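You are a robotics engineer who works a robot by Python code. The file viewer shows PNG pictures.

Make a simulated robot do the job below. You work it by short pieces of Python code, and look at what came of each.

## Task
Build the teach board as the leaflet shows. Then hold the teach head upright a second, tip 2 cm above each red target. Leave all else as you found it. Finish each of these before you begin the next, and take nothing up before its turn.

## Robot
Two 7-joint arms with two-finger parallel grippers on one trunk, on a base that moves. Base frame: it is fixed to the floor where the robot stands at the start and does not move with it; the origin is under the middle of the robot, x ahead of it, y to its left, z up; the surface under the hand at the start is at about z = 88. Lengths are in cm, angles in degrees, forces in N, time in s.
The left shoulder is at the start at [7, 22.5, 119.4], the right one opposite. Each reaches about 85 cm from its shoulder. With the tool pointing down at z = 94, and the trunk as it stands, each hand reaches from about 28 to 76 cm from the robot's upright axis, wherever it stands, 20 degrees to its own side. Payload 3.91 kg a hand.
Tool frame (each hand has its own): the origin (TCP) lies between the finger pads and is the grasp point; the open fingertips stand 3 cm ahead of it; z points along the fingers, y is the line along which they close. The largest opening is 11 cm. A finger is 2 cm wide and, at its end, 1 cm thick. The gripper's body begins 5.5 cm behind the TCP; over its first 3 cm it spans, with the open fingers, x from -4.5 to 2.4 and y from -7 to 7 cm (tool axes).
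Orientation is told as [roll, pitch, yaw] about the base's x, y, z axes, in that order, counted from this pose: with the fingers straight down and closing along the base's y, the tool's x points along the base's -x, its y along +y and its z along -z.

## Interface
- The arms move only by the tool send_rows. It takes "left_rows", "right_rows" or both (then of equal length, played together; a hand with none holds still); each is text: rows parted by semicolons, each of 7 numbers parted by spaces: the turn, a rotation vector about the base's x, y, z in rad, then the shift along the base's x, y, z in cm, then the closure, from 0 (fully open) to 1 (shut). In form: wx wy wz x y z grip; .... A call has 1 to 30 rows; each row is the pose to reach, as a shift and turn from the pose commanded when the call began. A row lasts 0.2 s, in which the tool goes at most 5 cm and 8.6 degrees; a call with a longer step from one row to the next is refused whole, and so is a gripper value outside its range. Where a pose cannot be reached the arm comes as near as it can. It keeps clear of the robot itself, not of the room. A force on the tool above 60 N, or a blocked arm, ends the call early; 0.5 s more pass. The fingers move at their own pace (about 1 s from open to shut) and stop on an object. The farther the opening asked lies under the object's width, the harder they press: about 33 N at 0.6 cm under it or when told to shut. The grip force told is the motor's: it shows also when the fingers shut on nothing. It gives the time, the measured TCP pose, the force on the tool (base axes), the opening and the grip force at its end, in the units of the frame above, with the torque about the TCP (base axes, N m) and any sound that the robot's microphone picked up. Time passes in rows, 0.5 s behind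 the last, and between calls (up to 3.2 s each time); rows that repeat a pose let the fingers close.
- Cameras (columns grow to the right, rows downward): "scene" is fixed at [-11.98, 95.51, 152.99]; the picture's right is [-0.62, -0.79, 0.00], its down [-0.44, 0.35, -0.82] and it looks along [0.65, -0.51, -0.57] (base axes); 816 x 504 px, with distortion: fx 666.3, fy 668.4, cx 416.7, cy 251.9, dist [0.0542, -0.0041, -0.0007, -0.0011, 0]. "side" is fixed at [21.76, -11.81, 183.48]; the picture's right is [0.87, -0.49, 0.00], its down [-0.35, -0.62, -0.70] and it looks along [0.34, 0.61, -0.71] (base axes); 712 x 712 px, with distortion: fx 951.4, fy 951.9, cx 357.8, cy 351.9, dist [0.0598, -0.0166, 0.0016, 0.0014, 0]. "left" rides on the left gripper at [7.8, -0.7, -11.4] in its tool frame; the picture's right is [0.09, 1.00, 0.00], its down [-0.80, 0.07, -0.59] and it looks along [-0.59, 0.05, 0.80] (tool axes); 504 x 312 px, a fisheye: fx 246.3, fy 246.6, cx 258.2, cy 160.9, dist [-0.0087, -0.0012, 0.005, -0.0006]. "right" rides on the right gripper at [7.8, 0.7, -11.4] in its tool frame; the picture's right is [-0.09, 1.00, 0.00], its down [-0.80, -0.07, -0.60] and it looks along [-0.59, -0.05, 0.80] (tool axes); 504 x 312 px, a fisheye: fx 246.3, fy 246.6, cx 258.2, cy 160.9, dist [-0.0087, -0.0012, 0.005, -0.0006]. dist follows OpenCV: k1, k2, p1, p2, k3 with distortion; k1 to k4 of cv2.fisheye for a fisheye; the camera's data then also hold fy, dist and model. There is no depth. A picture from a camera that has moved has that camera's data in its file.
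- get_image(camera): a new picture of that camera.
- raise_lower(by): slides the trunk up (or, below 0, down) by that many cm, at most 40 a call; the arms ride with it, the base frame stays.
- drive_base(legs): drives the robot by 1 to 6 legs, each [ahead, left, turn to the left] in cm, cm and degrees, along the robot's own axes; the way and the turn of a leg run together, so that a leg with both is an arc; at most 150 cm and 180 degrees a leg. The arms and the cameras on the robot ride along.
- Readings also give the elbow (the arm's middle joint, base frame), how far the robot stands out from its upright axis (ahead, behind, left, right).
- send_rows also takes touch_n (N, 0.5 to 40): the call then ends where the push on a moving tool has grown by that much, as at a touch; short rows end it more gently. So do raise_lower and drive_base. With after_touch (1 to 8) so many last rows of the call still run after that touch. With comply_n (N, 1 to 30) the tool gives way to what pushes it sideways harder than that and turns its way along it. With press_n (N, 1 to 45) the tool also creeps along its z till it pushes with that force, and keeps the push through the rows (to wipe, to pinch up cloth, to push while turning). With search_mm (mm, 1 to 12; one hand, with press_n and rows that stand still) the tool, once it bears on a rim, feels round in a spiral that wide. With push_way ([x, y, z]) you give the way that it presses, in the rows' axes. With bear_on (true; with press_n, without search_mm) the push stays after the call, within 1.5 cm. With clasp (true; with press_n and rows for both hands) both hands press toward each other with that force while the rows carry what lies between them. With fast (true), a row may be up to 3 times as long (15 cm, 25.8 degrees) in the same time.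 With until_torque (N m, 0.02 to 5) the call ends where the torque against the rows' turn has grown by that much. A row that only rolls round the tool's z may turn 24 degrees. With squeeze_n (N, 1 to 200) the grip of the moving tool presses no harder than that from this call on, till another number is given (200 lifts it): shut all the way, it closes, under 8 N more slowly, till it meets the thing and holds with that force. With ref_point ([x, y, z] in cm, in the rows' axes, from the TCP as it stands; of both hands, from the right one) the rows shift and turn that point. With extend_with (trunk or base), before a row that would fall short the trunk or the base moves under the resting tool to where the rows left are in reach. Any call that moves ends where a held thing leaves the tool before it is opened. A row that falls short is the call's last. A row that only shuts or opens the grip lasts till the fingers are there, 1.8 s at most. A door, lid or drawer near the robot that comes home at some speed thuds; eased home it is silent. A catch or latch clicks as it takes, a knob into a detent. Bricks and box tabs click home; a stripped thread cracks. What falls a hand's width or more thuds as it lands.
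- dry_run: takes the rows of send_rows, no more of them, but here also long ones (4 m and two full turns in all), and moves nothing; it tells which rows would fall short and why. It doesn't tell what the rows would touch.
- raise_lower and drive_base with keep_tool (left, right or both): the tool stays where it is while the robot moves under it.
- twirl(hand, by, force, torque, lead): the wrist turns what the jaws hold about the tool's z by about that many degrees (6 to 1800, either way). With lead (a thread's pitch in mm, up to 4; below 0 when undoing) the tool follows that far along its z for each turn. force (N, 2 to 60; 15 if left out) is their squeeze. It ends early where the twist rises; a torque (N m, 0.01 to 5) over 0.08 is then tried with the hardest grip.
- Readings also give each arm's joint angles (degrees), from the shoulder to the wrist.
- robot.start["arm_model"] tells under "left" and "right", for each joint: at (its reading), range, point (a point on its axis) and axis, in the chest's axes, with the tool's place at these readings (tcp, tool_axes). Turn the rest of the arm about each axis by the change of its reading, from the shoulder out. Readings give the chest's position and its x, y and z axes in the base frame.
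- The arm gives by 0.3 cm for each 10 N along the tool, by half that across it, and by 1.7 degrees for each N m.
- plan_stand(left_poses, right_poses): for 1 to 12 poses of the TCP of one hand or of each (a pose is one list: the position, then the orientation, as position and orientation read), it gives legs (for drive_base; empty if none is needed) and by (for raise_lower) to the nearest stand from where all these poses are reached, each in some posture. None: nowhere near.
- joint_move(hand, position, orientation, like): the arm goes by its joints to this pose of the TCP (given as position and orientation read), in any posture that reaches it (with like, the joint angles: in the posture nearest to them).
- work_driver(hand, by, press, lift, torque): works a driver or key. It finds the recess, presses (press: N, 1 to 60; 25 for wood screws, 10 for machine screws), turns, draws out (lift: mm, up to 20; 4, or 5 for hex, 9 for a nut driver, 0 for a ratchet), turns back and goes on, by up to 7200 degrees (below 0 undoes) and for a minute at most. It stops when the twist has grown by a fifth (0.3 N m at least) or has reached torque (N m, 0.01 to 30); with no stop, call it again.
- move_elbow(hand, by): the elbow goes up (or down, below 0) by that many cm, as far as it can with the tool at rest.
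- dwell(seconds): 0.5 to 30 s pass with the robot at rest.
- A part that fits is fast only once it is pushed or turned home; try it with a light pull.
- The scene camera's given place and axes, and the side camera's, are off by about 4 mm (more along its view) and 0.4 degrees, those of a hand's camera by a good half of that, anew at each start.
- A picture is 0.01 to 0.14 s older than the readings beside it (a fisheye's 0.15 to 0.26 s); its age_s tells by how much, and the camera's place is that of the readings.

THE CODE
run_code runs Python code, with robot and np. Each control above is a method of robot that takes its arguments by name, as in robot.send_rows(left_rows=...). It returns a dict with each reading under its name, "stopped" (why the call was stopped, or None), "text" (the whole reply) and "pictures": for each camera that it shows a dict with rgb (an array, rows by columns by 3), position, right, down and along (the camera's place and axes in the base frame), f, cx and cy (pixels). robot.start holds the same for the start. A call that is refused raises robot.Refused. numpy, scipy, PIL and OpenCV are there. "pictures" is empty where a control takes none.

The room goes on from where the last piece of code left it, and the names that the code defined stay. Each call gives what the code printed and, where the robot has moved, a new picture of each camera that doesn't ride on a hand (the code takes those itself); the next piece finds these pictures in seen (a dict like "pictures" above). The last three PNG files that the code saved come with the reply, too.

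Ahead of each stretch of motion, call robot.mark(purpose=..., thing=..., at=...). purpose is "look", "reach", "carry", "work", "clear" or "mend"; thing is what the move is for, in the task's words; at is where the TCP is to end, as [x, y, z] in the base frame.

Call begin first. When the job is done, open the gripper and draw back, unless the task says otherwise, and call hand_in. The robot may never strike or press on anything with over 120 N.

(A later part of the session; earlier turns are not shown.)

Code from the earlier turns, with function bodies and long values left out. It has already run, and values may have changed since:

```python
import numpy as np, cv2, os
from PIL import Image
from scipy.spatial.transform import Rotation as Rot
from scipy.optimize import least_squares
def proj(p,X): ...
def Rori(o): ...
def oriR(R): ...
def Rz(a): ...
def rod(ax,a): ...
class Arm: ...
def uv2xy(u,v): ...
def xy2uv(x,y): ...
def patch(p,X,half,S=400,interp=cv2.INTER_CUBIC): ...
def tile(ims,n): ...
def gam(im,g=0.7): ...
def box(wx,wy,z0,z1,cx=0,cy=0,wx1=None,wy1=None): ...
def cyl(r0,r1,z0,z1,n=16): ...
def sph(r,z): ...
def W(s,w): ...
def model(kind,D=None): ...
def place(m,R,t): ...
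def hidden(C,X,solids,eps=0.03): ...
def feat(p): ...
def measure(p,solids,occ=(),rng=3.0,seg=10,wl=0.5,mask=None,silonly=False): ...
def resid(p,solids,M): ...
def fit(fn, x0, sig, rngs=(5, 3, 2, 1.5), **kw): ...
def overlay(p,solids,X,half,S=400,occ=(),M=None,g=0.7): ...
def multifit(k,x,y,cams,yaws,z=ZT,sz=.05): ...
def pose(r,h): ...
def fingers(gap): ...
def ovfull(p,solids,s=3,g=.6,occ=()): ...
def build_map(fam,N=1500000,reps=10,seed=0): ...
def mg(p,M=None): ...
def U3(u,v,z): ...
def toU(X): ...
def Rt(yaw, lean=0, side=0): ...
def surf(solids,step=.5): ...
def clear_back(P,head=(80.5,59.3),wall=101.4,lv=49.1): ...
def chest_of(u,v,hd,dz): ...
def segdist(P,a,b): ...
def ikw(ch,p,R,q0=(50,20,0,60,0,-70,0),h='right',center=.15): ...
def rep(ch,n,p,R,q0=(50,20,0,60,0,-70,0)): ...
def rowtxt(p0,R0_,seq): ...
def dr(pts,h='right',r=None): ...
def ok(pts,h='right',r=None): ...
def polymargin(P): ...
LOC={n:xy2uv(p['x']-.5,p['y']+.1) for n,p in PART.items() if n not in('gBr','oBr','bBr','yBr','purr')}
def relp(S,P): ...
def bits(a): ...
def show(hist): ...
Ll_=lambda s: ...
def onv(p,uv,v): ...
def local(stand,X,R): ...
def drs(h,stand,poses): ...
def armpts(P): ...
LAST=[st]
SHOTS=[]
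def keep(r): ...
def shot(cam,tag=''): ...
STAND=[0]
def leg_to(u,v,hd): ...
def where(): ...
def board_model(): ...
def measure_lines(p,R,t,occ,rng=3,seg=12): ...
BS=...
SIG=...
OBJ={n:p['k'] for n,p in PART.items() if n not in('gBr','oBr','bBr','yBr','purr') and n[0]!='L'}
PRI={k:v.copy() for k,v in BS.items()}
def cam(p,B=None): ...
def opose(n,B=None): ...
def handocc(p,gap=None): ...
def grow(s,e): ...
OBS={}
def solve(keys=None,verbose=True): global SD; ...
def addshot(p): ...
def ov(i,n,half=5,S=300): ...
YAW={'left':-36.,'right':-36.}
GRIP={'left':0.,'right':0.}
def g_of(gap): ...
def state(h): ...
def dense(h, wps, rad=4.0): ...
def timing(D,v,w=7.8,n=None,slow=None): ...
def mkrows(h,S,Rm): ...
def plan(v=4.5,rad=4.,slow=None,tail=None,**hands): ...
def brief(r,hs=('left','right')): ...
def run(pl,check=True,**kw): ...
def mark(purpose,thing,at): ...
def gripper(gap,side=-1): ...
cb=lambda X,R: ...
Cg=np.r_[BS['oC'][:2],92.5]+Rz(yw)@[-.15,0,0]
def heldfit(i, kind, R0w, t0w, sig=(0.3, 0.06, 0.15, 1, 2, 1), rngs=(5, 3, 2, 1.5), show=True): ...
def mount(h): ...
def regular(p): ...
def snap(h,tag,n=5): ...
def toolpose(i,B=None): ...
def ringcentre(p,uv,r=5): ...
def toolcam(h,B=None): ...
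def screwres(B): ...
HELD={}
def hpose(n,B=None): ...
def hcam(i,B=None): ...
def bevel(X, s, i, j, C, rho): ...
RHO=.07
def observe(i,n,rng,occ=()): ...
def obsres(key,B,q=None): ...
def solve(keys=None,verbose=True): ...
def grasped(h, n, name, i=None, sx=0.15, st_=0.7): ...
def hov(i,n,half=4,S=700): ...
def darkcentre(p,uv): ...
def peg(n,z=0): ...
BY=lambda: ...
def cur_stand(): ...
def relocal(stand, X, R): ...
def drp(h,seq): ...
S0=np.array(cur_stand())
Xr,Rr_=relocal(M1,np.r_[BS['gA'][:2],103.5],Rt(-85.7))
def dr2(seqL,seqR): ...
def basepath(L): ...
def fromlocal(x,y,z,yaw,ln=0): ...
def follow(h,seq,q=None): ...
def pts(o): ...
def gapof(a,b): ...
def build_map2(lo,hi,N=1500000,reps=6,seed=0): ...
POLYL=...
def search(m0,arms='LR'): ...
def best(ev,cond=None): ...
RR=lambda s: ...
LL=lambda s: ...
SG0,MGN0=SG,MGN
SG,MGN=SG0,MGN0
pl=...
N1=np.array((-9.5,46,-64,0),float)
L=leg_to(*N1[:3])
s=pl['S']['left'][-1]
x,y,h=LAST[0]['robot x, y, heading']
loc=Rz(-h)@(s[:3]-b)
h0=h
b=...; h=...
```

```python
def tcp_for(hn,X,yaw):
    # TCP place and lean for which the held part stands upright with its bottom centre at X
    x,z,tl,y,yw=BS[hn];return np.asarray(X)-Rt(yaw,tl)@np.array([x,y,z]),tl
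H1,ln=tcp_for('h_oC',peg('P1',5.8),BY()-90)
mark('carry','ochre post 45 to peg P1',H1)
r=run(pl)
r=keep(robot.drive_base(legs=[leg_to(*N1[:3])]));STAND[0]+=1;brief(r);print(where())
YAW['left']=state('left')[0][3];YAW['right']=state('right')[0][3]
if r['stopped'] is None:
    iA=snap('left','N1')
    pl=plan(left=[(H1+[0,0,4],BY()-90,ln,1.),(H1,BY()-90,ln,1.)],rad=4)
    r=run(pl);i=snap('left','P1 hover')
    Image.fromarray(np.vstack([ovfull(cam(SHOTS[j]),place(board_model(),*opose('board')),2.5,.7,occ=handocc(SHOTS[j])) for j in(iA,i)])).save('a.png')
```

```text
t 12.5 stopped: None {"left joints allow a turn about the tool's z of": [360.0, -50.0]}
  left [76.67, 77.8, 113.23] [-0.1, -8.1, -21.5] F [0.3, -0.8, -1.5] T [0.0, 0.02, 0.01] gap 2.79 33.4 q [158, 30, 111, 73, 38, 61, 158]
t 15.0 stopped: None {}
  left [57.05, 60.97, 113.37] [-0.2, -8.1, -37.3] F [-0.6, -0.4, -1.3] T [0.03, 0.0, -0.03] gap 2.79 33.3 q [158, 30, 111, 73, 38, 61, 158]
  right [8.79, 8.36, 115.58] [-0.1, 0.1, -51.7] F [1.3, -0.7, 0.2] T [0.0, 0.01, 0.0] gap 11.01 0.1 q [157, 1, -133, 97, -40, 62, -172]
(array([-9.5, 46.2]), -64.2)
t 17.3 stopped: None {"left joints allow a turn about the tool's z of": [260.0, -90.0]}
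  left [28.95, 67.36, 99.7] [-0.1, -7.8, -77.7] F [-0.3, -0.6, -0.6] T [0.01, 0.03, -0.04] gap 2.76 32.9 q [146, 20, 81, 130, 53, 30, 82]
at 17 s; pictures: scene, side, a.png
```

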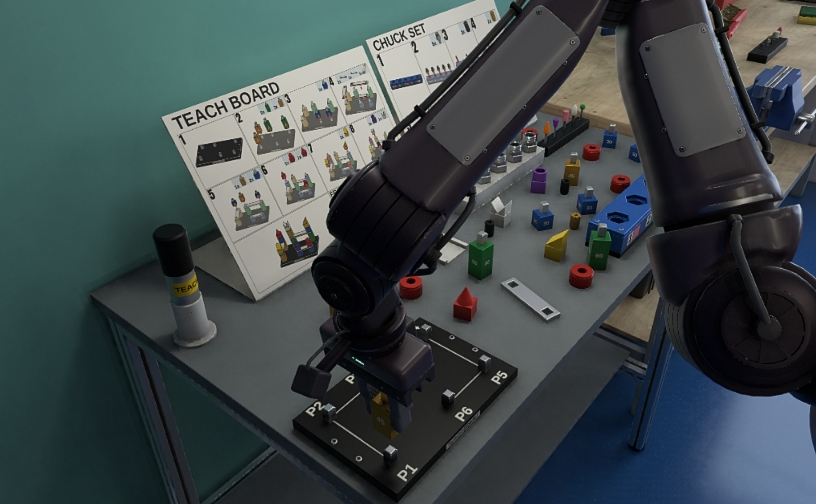

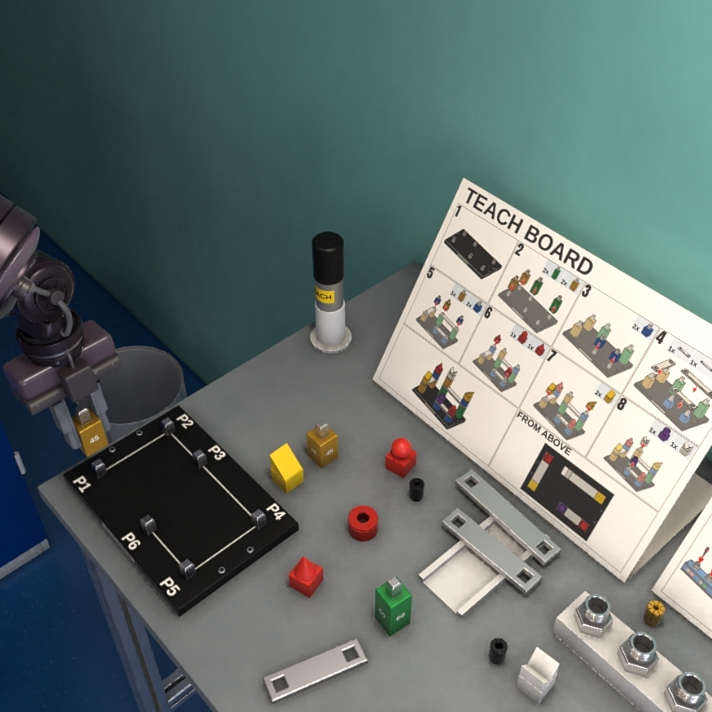

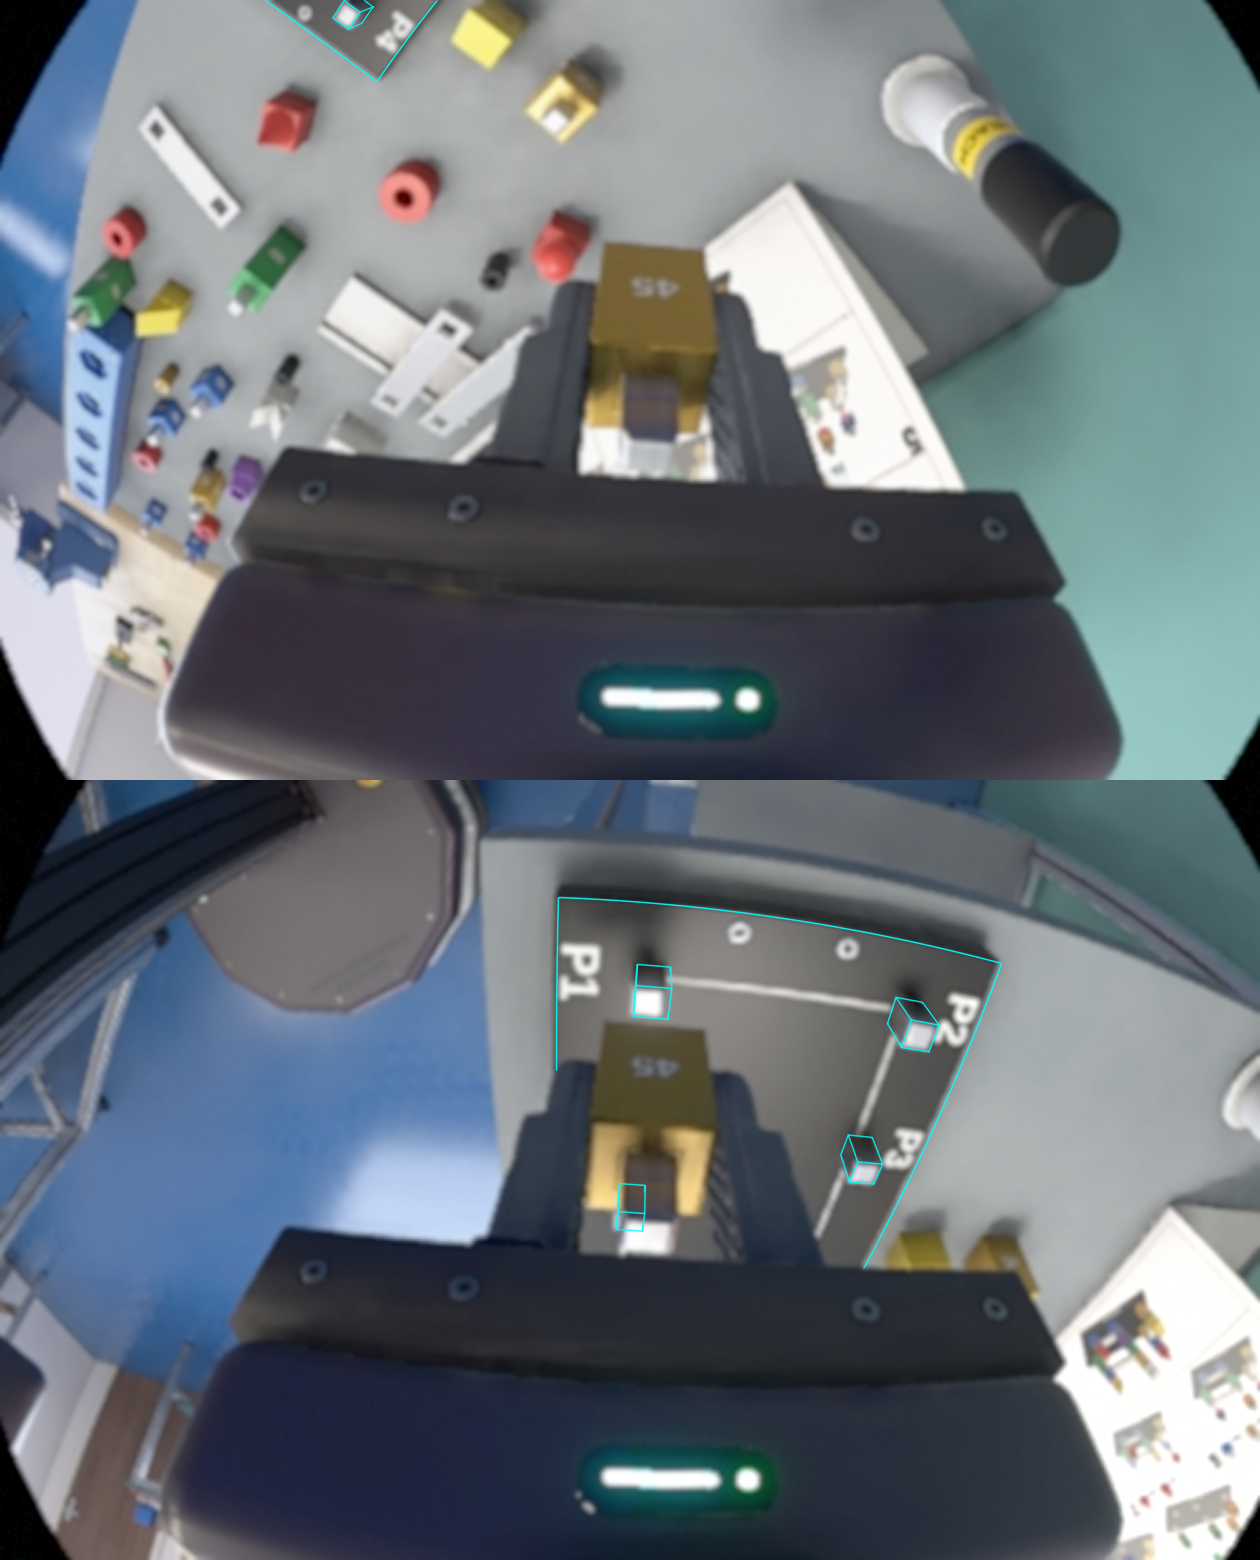

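```python
BS['rings']=np.array([2.0,11.7,0.03]);PRI['rings']=BS['rings'].copy();SIG['rings']=[.3,.3,.05]
def ringpos(B=None):
    a,b,z=(B or BS)['rings'];return np.array([[5+sa*a,-9.5+sb*b,z] for sb in(1,-1) for sa in(-1,1)])
def brightcentre(q,uv,rad,rng):
    Y=feat(q)[0];n=int(rad*2+rng+5);x0,y0=int(round(uv[0]))-n,int(round(uv[1]))-n
    if x0<0 or y0<0 or y0+2*n+1>Y.shape[0] or x0+2*n+1>Y.shape[1]:return None
    Z=Y[y0:y0+2*n+1,x0:x0+2*n+1];yy,xx=np.mgrid[:2*n+1,:2*n+1];c=np.array(uv)-[x0,y0]
    for it in range(8):
        d=np.hypot(xx-c[0],yy-c[1]);bg=np.median(Z[(d>rad*1.6+1)&(d<rad*1.6+3)]);w=np.maximum(Z-bg-8,0)*np.clip(rad*1.5+1.5-d,0,1)
        if w.sum()<40:return None
        c=np.array([(w*xx).sum(),(w*yy).sum()])/w.sum()
    c=c+[x0,y0];return c if np.linalg.norm(c-uv)<rng else None
def heldworld(hn,i,B=None):
    t0,Rm=toolpose(i,B);R,t=hpose(hn,B);return Rm@R,Rm@t+t0
def observe(i,n,rng,occ=()):
    p=SHOTS[i];occ=list(occ)
    if n in HELD and 'link' not in p:
        q=hcam(i);R,t=hpose(n);k=HELD[n][1];oc=[grow(s,.05) for s in fingers(p['gap'])+[box(4.4,11.4,-10.4,-5.5)]]+occ
    elif n in HELD:
        q=cam(p);R,t=heldworld(n,p['link']);k=HELD[n][1];t0,Rm=toolpose(p['link']);oc=place([grow(s,.05) for s in gripper(SHOTS[p['link']]['gap'])],Rm,t0)+occ
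    else:
        q=cam(p);k=OBJ.get(n);oc=[grow(s,.15) for s in handocc(p)]+occ
        if p.get('held'): oc+=[grow(s,.1) for s in place(model(HELD[p['held']][1]),*heldworld(p['held'],i))]
        if n!='rings':R,t=opose(n)
    if n=='board': L=measure_lines(q,R,t,oc+place(board_model()[1:],R,t),rng)
    elif n=='rings':
        R,t=opose('board');X=ringpos()@R.T+t;L=[];oc+=place(board_model()[1:],R,t)
        for j,x in enumerate(X):
            if hidden(q['position'],x+np.array([[.6,0,.05],[-.6,0,.05],[0,.6,.05],[0,-.6,.05]]),oc).any():continue
            c=brightcentre(q,proj(q,x),.35*q['f']/np.linalg.norm(x-q['position']),rng+1)
            if c is not None:L+=[(j,c,np.array([1.,0]),1.2),(j,c,np.array([0,1.]),1.2)]
    else:
        m=model(k);M=measure(q,place(m,R,t),oc,rng);C=R.T@(q['position']-t)
        L=[(bevel(m[a]['V'][b]*(1-tm)+m[a]['V'][c]*tm,m[a],b,c,C,RHO),uv,nm,w) for a,b,c,tm,uv,nm,w in M]
    if L:OBS[(i,n)]=tuple(np.array(z) for z in zip(*L))
    else:OBS.pop((i,n),None)
    return len(L)
def obsres(key,B,q=None):
    i,n=key;X,uv,nm,w=OBS[key];p=SHOTS[i]
    if n in HELD and 'link' not in p: R,t=hpose(n,B);q=toolcam(HELD[n][0],B)
    else:
        q=q or cam(p,B)
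        if n in HELD:R,t=heldworld(n,p['link'],B)
        elif n=='rings':R,t=opose('board',B);X=ringpos(B)[X]
        else:R,t=opose(n,B)
    return ((proj(q,X@R.T+t)-uv)*nm).sum(1)*w
def deps(k):
    p=SHOTS[k[0]];return [k[1],'zt','cam_'+p['cam'],'shot%d'%p.get('link',k[0])]+(['board'] if k[1]=='rings' or k[1] in BUILT else [])+(['lt'] if k[1] in BUILT else [])
BUILT={}
def solve(keys=None,verbose=True):
    from scipy.sparse import lil_matrix
    from scipy.optimize._numdiff import approx_derivative,group_columns
    keys=keys or list(BS);sl={};o=0
    for k in keys: sl[k]=slice(o,o+len(BS[k]));o+=len(BS[k])
    x0=np.concatenate([BS[k] for k in keys]);pr=np.concatenate([PRI[k] for k in keys]);sg=np.concatenate([SIG[k] for k in keys]).astype(float)
    dep=lambda k:[kk for kk in deps(k) if kk in sl]
    OK=[k for k in OBS if dep(k)]
    def f(x):
        B=dict(BS,**{k:x[sl[k]] for k in keys});qs={i:cam(SHOTS[i],B) for i in set(k[0] for k in OK)}
        r=np.concatenate([obsres(k,B,qs[k[0]]) for k in OK]+[np.zeros(0)])/.35
        r=np.sign(r)*np.sqrt(2*np.log1p(r*r/2))
        return np.r_[r,screwres(B),(x-pr)/sg]
    n=sum(len(OBS[k][0]) for k in OK);Sp=lil_matrix((n+16+o,o),dtype=int);a=0
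    for k in OK:
        b=a+len(OBS[k][0])
        for kk in dep(k):Sp[a:b,sl[kk]]=1
        a=b
    for kk in('screw','cam_left','cam_right'):
        if kk in sl:Sp[n:n+16,sl[kk]]=1
    for j in range(o):Sp[n+16+j,j]=1
    Sp=Sp.tocsr();gr=group_columns(Sp)
    jac=lambda x:approx_derivative(f,x,method='2-point',abs_step=1e-5,sparsity=(Sp,gr)).toarray()
    r=least_squares(f,x0,jac=jac,x_scale=sg,max_nfev=25,ftol=1e-5);BS.update({k:r.x[sl[k]].copy() for k in keys})
    sd=np.sqrt(np.diag(np.linalg.pinv(r.jac.T@r.jac)));SD.update({k:sd[sl[k]] for k in keys})
    if verbose:print('rms',np.sqrt(np.mean(r.fun[:n]**2)).round(2),n,'screws',np.abs(r.fun[n:n+16]*.3).max().round(2))
iH=i;SHOTS[iH]['held']='h_oC';SHOTS[iA]['held']='h_oC'
iS=snap('side','P1 hover',3);iC=snap('scene','P1 hover',3)
for j in(iS,iC):SHOTS[j]['link']=iH
for rg in(3,2,1.5):
    for n in('board','rings','h_oC'):
        for j in(iH,iS):observe(j,n,rg)
    observe(iC,'h_oC',rg)
    for n in('oA','yA','cone','gA','ball','h_oC'):observe(iA,n,rg)
    for j in(0,4):observe(j,'rings',rg)
    for n in('oA','yA','cone','gA','ball','V'):observe(iS,n,rg)
    solve()
def showB(*ks):
    for k in ks:print(k,np.round(BS[k],2),np.round(SD[k],2))
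showB('cam_left','cam_right','cam_scene','cam_side','screw','zt','board','rings','h_oC','shot%d'%iH)
R,t=heldworld('h_oC',iH);Rb,tb=opose('board');print('offset',np.round(Rb.T@(t-peg('P1')),3),np.round(Rot.from_matrix(Rb.T@R@Rz(90)).as_rotvec(degrees=True),2))
def ovall(j,hn,i,c,half,S=600,extra=()):
    m=place(model(HELD[hn][1]),*heldworld(hn,i))+place(board_model(),*opose('board'))+list(extra);t0,Rm=toolpose(i)
    M=[(0,0,0,0,uv) for k in OBS if k[0]==j for uv in OBS[k][1]]
    return overlay(cam(SHOTS[j]),m,c,half,S,occ=place(fingers(SHOTS[i]['gap'])+[box(4.4,11.2,-10.3,-5.5)],Rm,t0),M=M,g=.6)
Image.fromarray(np.hstack([ovall(j,'h_oC',iH,t,7,660) for j in(iH,iS,iC)])).save('a.png')
```

```text
rms 0.65 821 screws 0.42
rms 0.62 815 screws 0.42
rms 0.59 810 screws 0.42
cam_left [-0.12  0.06 -0.17 -0.16 -0.04 -0.16] [0.02 0.07 0.07 0.08 0.06 0.06]
cam_right [0.12 0.04 0.26 0.25 0.02 0.03] [0.02 0.07 0.07 0.1  0.08 0.05]
cam_scene [ 0.14  0.09 -0.34  0.08 -0.05 -0.34] [0.11 0.15 0.09 0.07 0.06 0.05]
cam_side [-0.36 -0.29 -0.26  0.12  0.04 -0.11] [0.16 0.18 0.1  0.08 0.08 0.06]
screw [ 2.22 -6.41  2.62  4.76] [0.05 0.1  0.04 0.06]
zt [88.01] [0.08]
board [28.95 66.98 89.47 12.44] [0.04 0.05 0.08 0.07]
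rings [ 2.01 11.68  0.06] [0.01 0.02 0.03]
h_oC [ 0.21  4.58  8.04 -0.01 -0.09] [0.05 0.07 0.3  0.01 0.18]
shot13 [ 0.03 -0.02  0.01 -0.04 -0.08  0.  ] [0.03 0.03 0.03 0.08 0.07 0.07]
offset [ 0.036 -0.107  5.731] [ 0.08 -0.   -0.19]
at 17 s; pictures: a.png
```

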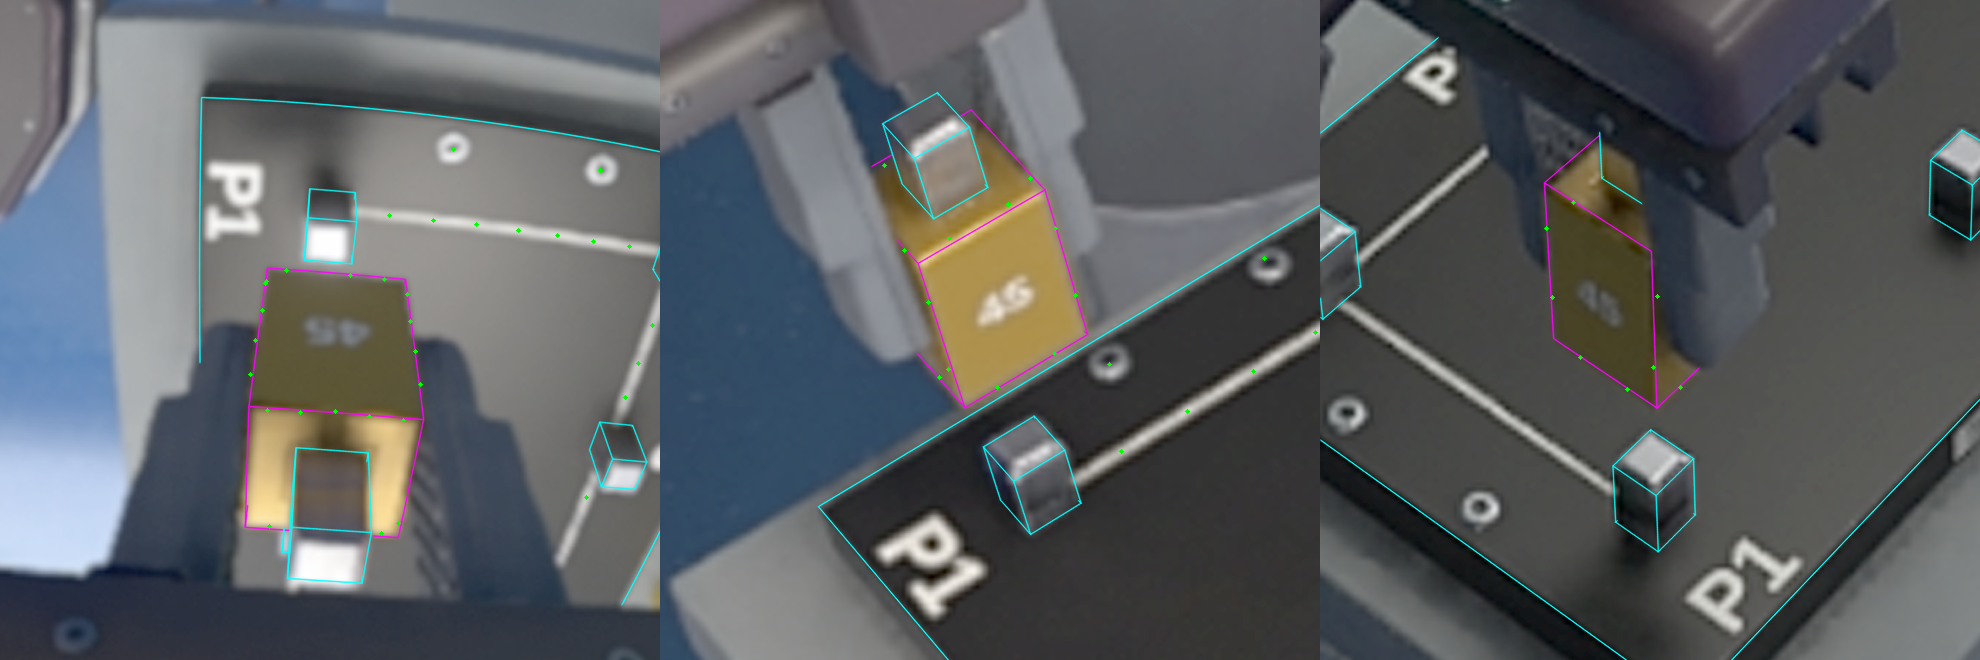

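```python
def rel_rows(steps,g):
    return '; '.join('%.5f %.5f %.5f %.3f %.3f %.3f %.4f'%(*w,*d,g) for w,d in steps)
def down_rows(h,corr,wcorr,h0,heights):
    # corr: sideways correction; heights: wanted heights of the part over its seat; h0: present height
    out=[]
    for k,z in enumerate(heights):
        f=min(1,(k+1)/2);out.append((wcorr*f,np.r_[corr[:2]*f,z-h0]))
    return rel_rows(out,GRIP[h])
R,t=heldworld('h_oC',iH);tgt=peg('P1');corr=tgt-t;h0=t[2]-tgt[2];wc=np.radians([0,0,.19])
p_h=toolpose(iH)[0];seat=p_h+corr
mark('carry','ochre post 45 onto peg P1',seat)
hs=[4.7,3.7,2.8,2.2]+list(np.arange(1.9,-.45,-.3))
r=keep(robot.send_rows(left_rows=down_rows('left',corr,wc,h0,hs),touch_n=8));brief(r,['left']);print(r['text'])
print('from seat',np.round(np.array(r['left_position'])-seat,2))
```

```text
t 20.9 stopped: stopped in row 12 (left hand): the force on the tool changed by as much as was asked; the commanded pose now lies on the row's line, as far along as the tool got {"left joints allow a turn about the tool's z of": [260.0, -100.0], 'stopped in row 12 (left hand)': "the force on the tool changed by as much as was asked; the commanded pose now lies on the row's line, as far along as the tool got"}
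  left [28.93, 67.47, 94.06] [-0.1, -7.7, -77.5] F [0.2, 1.1, -1.0] T [0.07, -0.01, -0.01] gap 2.76 32.7 q [143, 28, 88, 128, 49, 21, 80]
t: 20.9
left_position: [28.93, 67.47, 94.06]
left_orientation: [-0.1, -7.7, -77.5]
left_force: [0.2, 1.1, -1.0]
left_torque: [0.07, -0.01, -0.01]
left_finger_gap: 2.76
left_gripper_force: 32.7
left_joint angles: [143.0, 28.2, 88.0, 128.5, 48.9, 20.6, 80.5]
left_elbow: [24.74, 49.36, 139.89]
right_position: [8.81, 8.39, 115.57]
right_orientation: [-0.1, 0.1, -51.7]
right_force: [0.2, 0.7, -0.6]
right_torque: [-0.03, 0.0, -0.02]
right_finger_gap: 11.01
right_gripper_force: 0.1
right_joint angles: [157.1, 1.2, -132.7, 96.6, -40.2, 62.3, -172.2]
right_elbow: [-23.7, 13.79, 146.69]
left joints allow a turn about the tool's z of: [260.0, -100.0]
trunk travel left (down, up): [-68.9, 25.1]
robot x, y, heading: [-19.14, 43.08, -51.9]
stands out: [48.9, 26.5, 59.5, 29.0]
chest position: [-18.68, 43.0, 119.44]
chest axes: [[0.6192, -0.7852, -0.0025], [0.7852, 0.6192, -0.0022], [0.0032, -0.0006, 1.0]]
stopped in row 12 (left hand): the force on the tool changed by as much as was asked; the commanded pose now lies on the row's line, as far along as the tool got
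from seat [0.06 0.08 0.03]
at 21 s; pictures: scene, side
```

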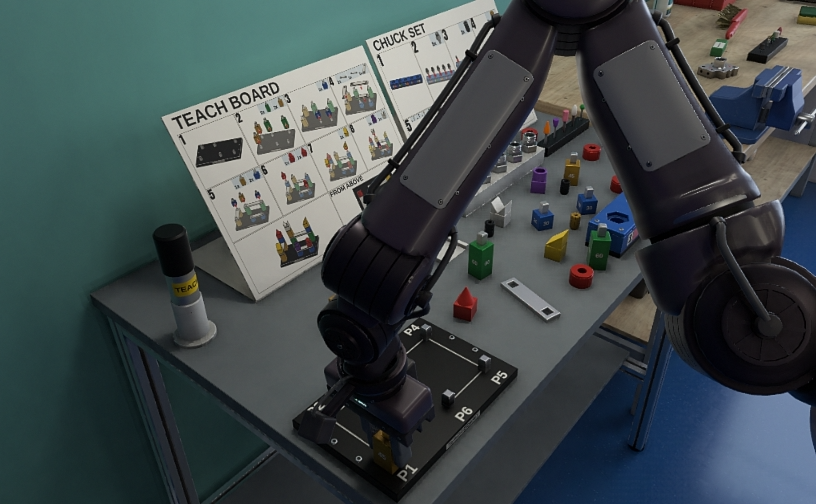

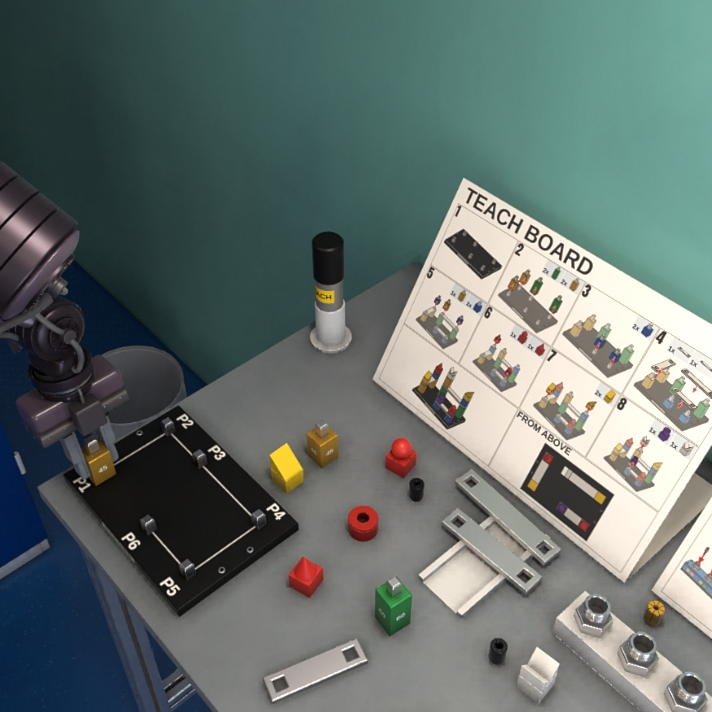

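```python
z0=r['left_position'][2]
mark('work','press the ochre post home on P1',seat)
still=lambda n,g=1.:rel_rows([(np.zeros(3),np.zeros(3))]*n,g)
r=keep(robot.send_rows(left_rows=still(4),press_n=20,push_way=[0,0,-1]));brief(r,['left'])
print('sank',z0-r['left_position'][2])
```

```text
t 21.9 stopped: None {'left_mean force': [0.22, 1.16, 15.68], 'right_mean force': [-0.08, 0.21, 0.11], "left joints allow a turn about the tool's z of": [260.0, -100.0]}
  left [28.92, 67.47, 94.05] [0.0, -7.7, -77.6] F [0.5, 0.7, 19.5] T [0.06, 0.05, 0.02] gap 2.76 33.2 q [143, 29, 88, 128, 49, 21, 81]
sank 0.010000000000005116
at 22 s; pictures: scene, side
```

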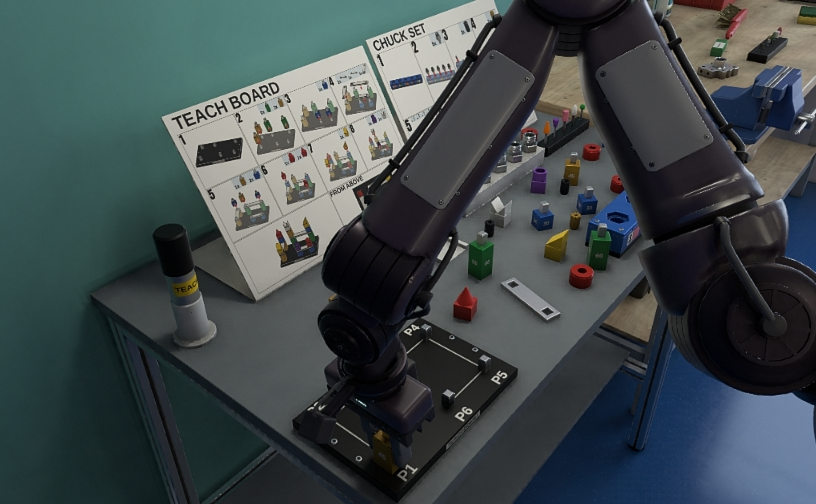

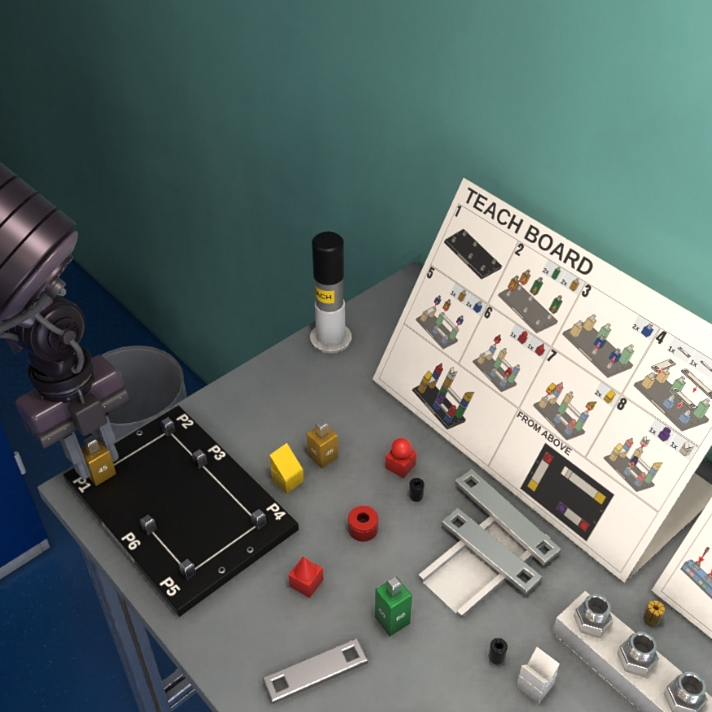

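```python
up=lambda dz,n,g=1.:rel_rows([(np.zeros(3),np.array([0,0,dz]))]*n,g)
mark('work','light pull on the ochre post at P1',seat)
r=keep(robot.send_rows(left_rows=up(.15,3)));brief(r,['left']);print('rose',r['left_position'][2]-z0)
```

```text
t 22.6 stopped: None {'left_mean force': [-0.48, -0.11, 16.61], 'right_mean force': [0.06, -0.13, 0.37], "left joints allow a turn about the tool's z of": [260.0, -100.0]}
  left [28.92, 67.47, 94.05] [0.0, -7.7, -77.6] F [-0.9, -0.5, 16.3] T [0.08, 0.08, 0.03] gap 2.76 32.4 q [143, 29, 88, 128, 49, 21, 81]
rose -0.010000000000005116
at 23 s; pictures: scene, side
```

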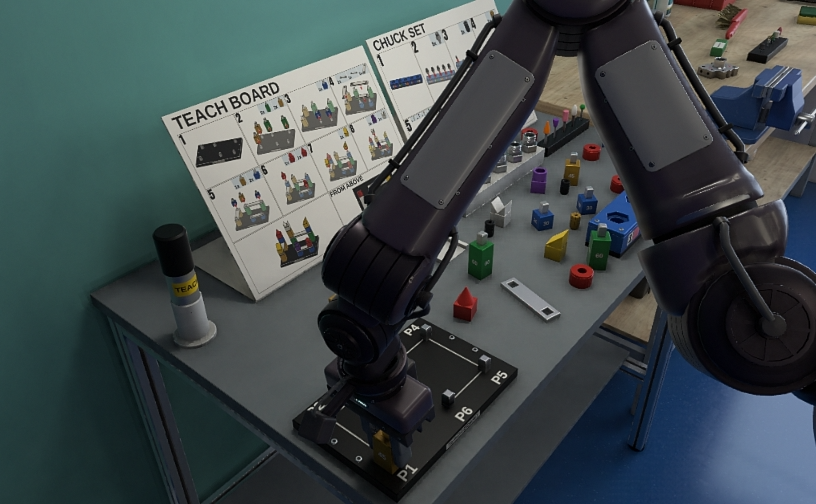

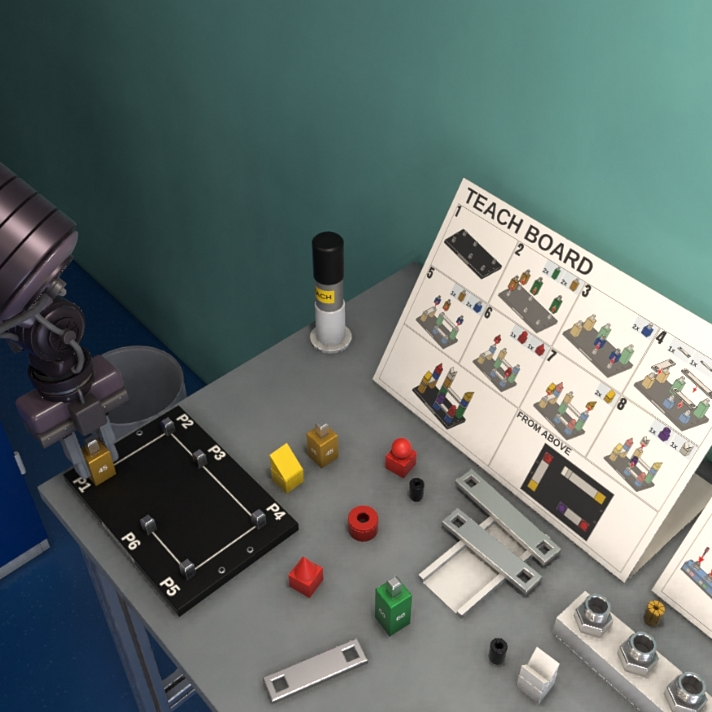

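```python
r=keep(robot.send_rows(left_rows=rel_rows([(np.zeros(3),np.array([0,0,z])) for z in(.45,.68,.68,.68)],1.)));brief(r,['left']);print('rose',r['left_position'][2]-z0)
```

```text
t 23.5 stopped: None {'left_mean force': [1.19, -0.12, -0.57], 'right_mean force': [-0.11, 0.4, 0.43], "left joints allow a turn about the tool's z of": [260.0, -100.0]}
  left [28.91, 67.5, 94.06] [0.0, -7.9, -77.5] F [1.7, -1.0, -1.2] T [0.04, -0.03, 0.03] gap 2.76 33.0 q [143, 28, 88, 128, 49, 21, 80]
rose 0.0
at 24 s; pictures: scene, side
```

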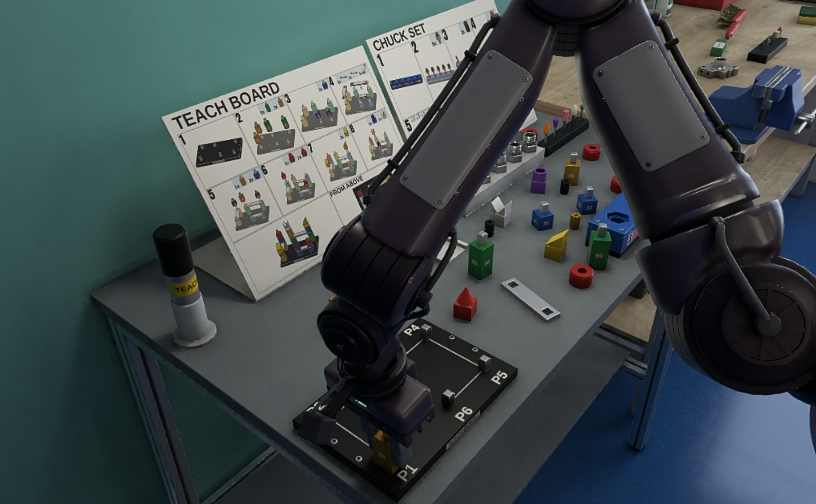

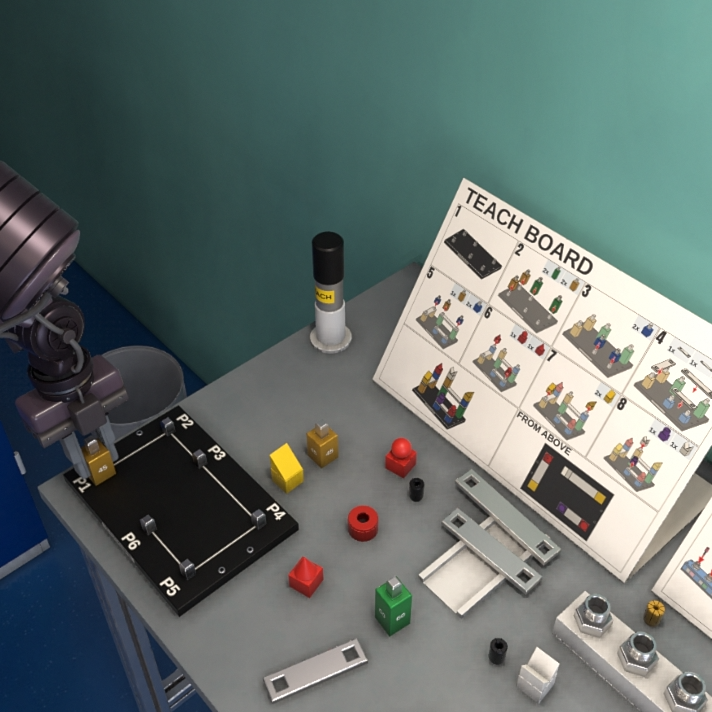

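```python
r=keep(robot.send_rows(left_rows=up(.15,3)));brief(r,['left']);print('rose',r['left_position'][2]-z0)
```

```text
t 24.2 stopped: None {'left_mean force': [1.24, 0.44, -1.05], 'right_mean force': [-0.04, 0.06, -0.04], "left joints allow a turn about the tool's z of": [260.0, -100.0]}
  left [28.93, 67.39, 94.36] [0.0, -7.9, -77.4] F [-0.2, 0.1, -1.4] T [0.01, -0.02, -0.01] gap 2.76 33.2 q [143, 28, 88, 129, 49, 21, 80]
rose 0.29999999999999716
at 24 s; pictures: scene, side
```

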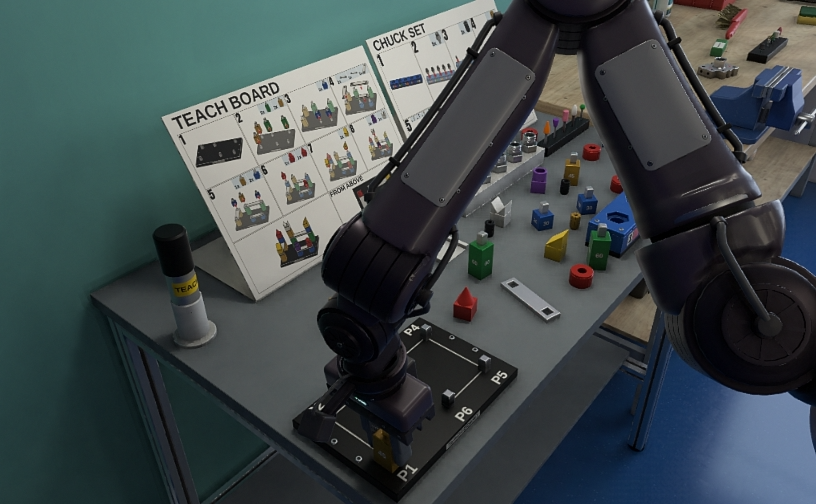

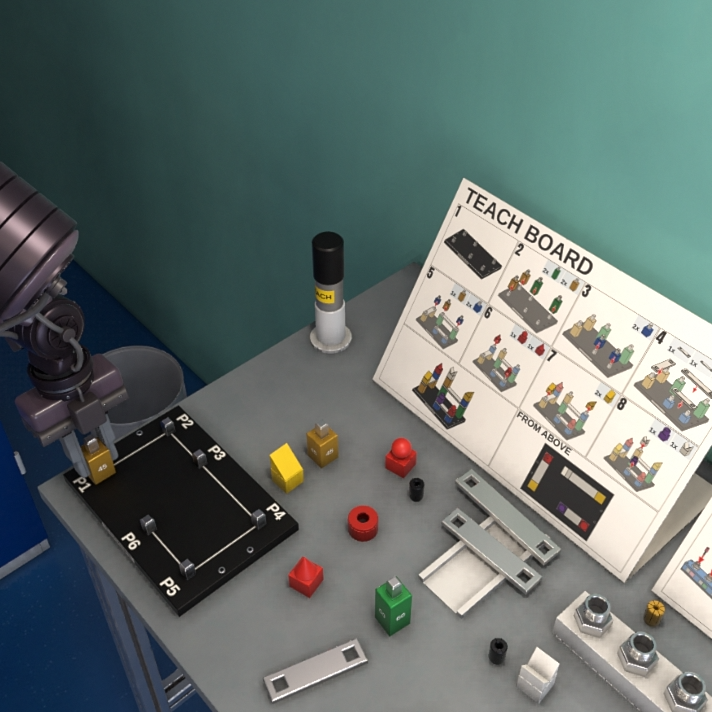

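```python
mark('work','press the ochre post home on P1 again',seat)
zs=[1.0,1.9,2.0,1.5,1.0,.5,.1,-.2,-.3]
r=keep(robot.send_rows(left_rows=rel_rows([(np.zeros(3),np.array([0,0,z])) for z in zs],1.)));brief(r,['left'])
if r['left_position'][2]<z0+.3:
    r=keep(robot.send_rows(left_rows=still(6),press_n=40,push_way=[0,0,-1]));brief(r,['left']);print('sank',z0-r['left_position'][2])
    j1=snap('side','P1 pressed',4);j2=snap('scene','P1 pressed',4);j3=snap('left','P1 pressed',4)
    Image.fromarray(gam(np.hstack([patch(cam(SHOTS[j]),peg('P1',1.5),4.5,640)[0] for j in(j1,j2,j3)]),.55)).save('a.png')
```

```text
t 26.3 stopped: None {"left joints allow a turn about the tool's z of": [260.0, -100.0]}
  left [28.87, 67.44, 94.04] [0.0, -7.9, -77.6] F [0.7, 1.0, 0.5] T [0.04, -0.03, 0.01] gap 2.76 32.7 q [143, 28, 88, 128, 49, 20, 80]
t 27.9 stopped: None {'left_mean force': [0.69, -0.21, 26.86], 'right_mean force': [-0.16, 0.0, 0.1], "left joints allow a turn about the tool's z of": [260.0, -100.0]}
  left [28.92, 67.33, 93.52] [0.1, -7.6, -77.7] F [-0.5, 0.0, 31.6] T [0.03, 0.09, -0.03] gap 2.73 32.9 q [142, 30, 89, 128, 49, 20, 81]
sank 0.5400000000000063
at 28 s; pictures: scene, side, a.png
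```

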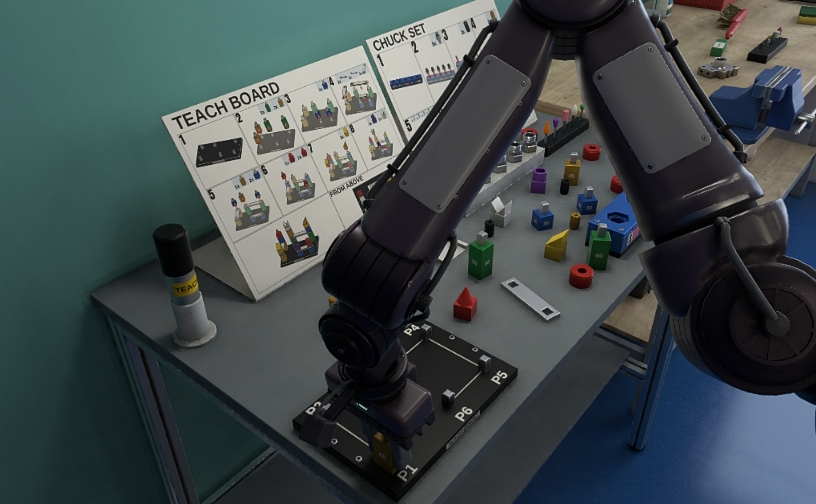

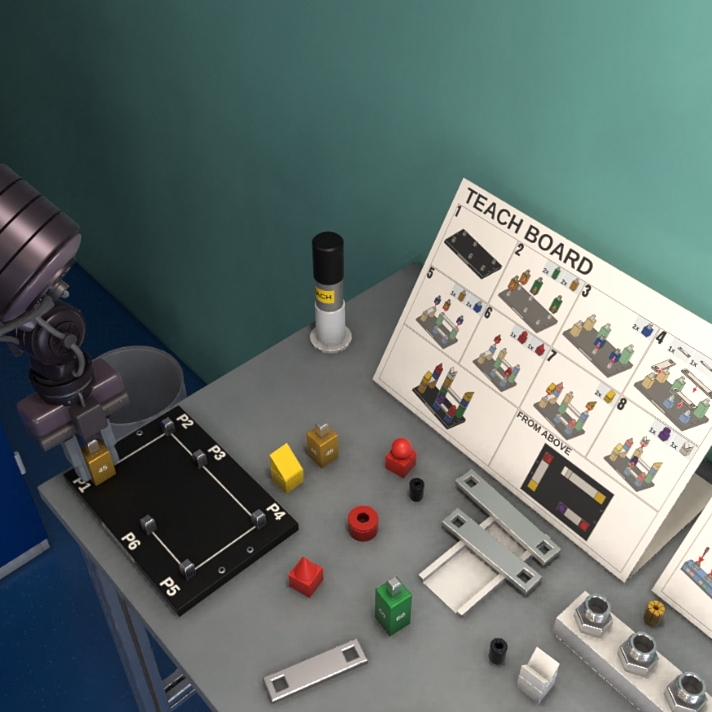

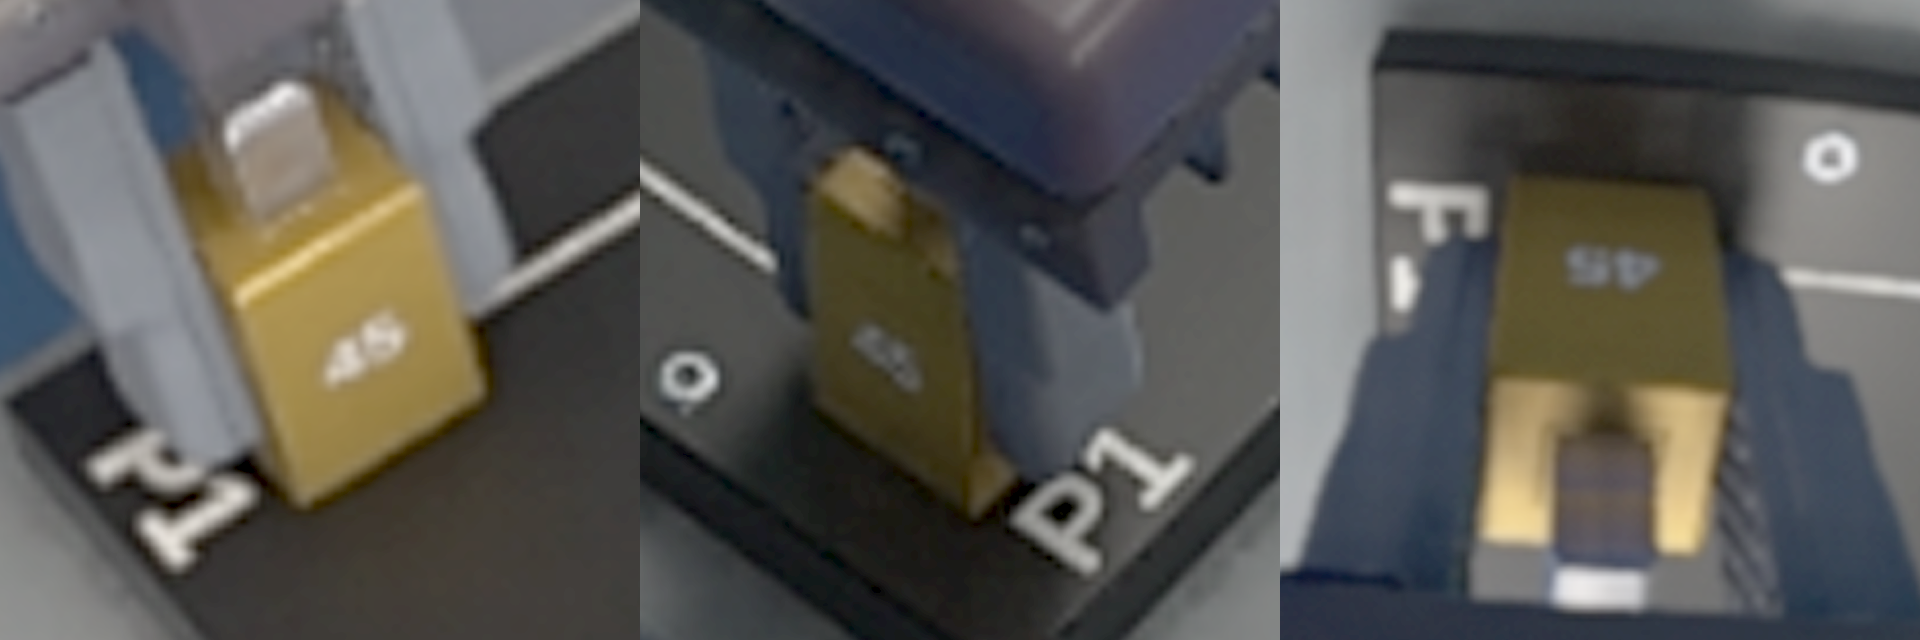

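```python
t0_,Rm=pose(LAST[0],'left');oc=place([grow(s,.05) for s in gripper(2.75)],Rm,t0_)
def fn(v):
    s=place(model('o'),Rot.from_rotvec(np.radians(v[3:])).as_matrix()@Rz(BY()),peg('P1')+v[:3]);return [(cam(SHOTS[j]),s,oc) for j in(j1,j2)]
v,inf=fit(fn,np.zeros(6),[.3,.3,.3,1,1,2]);print(np.round(v,2),inf['n'],inf['rms'],inf['sd'])
Image.fromarray(np.hstack([overlay(p,s,peg('P1',2),4.5,640,occ=o,M=M,g=.55) for (p,s,o),M in zip(fn(v),inf['Ms'])])).save('a.png')
HELD['tmp']=HELD['h_oC'];BS['tmp']=BS['h_oC']+[0,-.5,0,0,0];PRI['tmp']=BS['tmp'].copy();SIG['tmp']=[.3,.4,2,.02,.2];SHOTS[j3]['gap']=2.75
for rg in(4,3,2):observe(j3,'tmp',rg);solve(['tmp'],False)
print(np.round(BS['tmp'],2),np.round(BS['h_oC'],2));OBS.pop((j3,'tmp'));BS.pop('tmp');HELD.pop('tmp')
```

```text
[-0.02 -0.02  0.05 -0.34 -0.91  0.82] 20 0.22 [0.022 0.026 0.029 0.526 0.473 0.754]
[ 0.24  4.04  8.36 -0.03 -0.07] [ 0.21  4.58  8.04 -0.01 -0.09]
at 28 s; pictures: a.png
```

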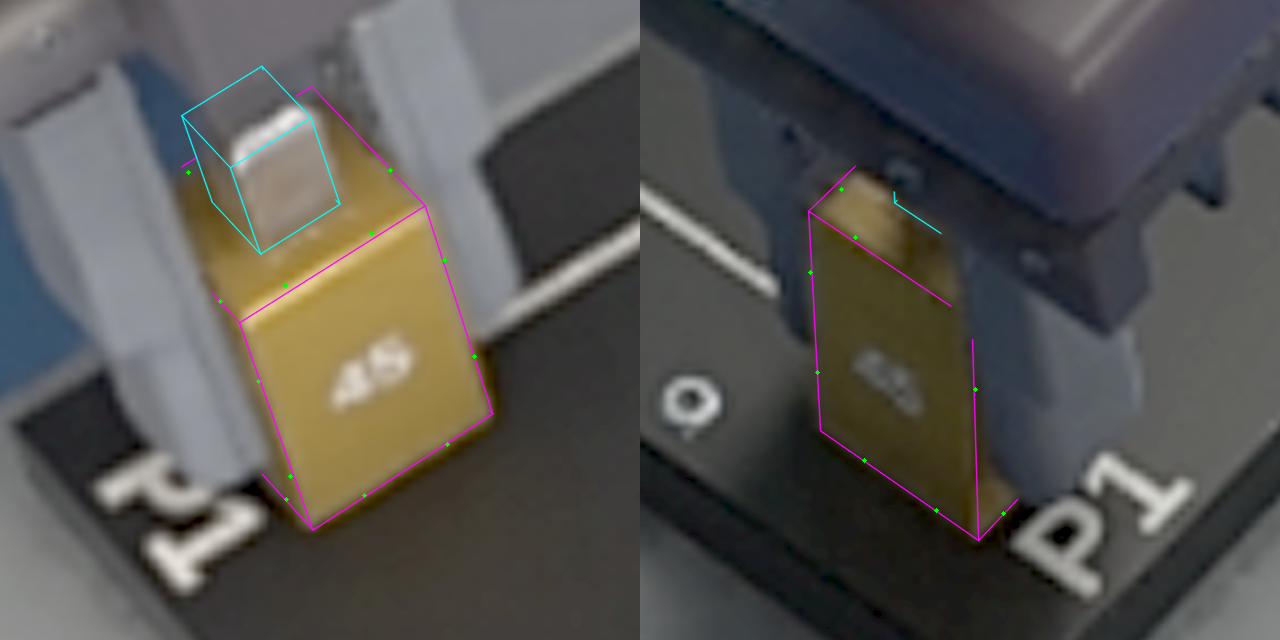

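```python
z1=r['left_position'][2]
mark('work','light pull on the ochre post at P1',seat)
r=keep(robot.send_rows(left_rows=rel_rows([(np.zeros(3),np.array([0,0,z])) for z in(.6,1.0,1.25,1.25,1.25)],1.)));brief(r,['left']);print('rose',r['left_position'][2]-z1)
```

```text
t 29.0 stopped: None {'left_mean force': [-0.07, 0.5, -1.26], 'right_mean force': [-0.07, -0.22, -0.06], "left joints allow a turn about the tool's z of": [260.0, -100.0]}
  left [28.95, 67.39, 93.77] [-0.1, -7.9, -77.5] F [0.2, 0.5, -1.1] T [0.03, -0.03, 0.05] gap 2.73 33.0 q [142, 29, 88, 128, 49, 20, 80]
rose 0.25
at 29 s; pictures: scene, side
```

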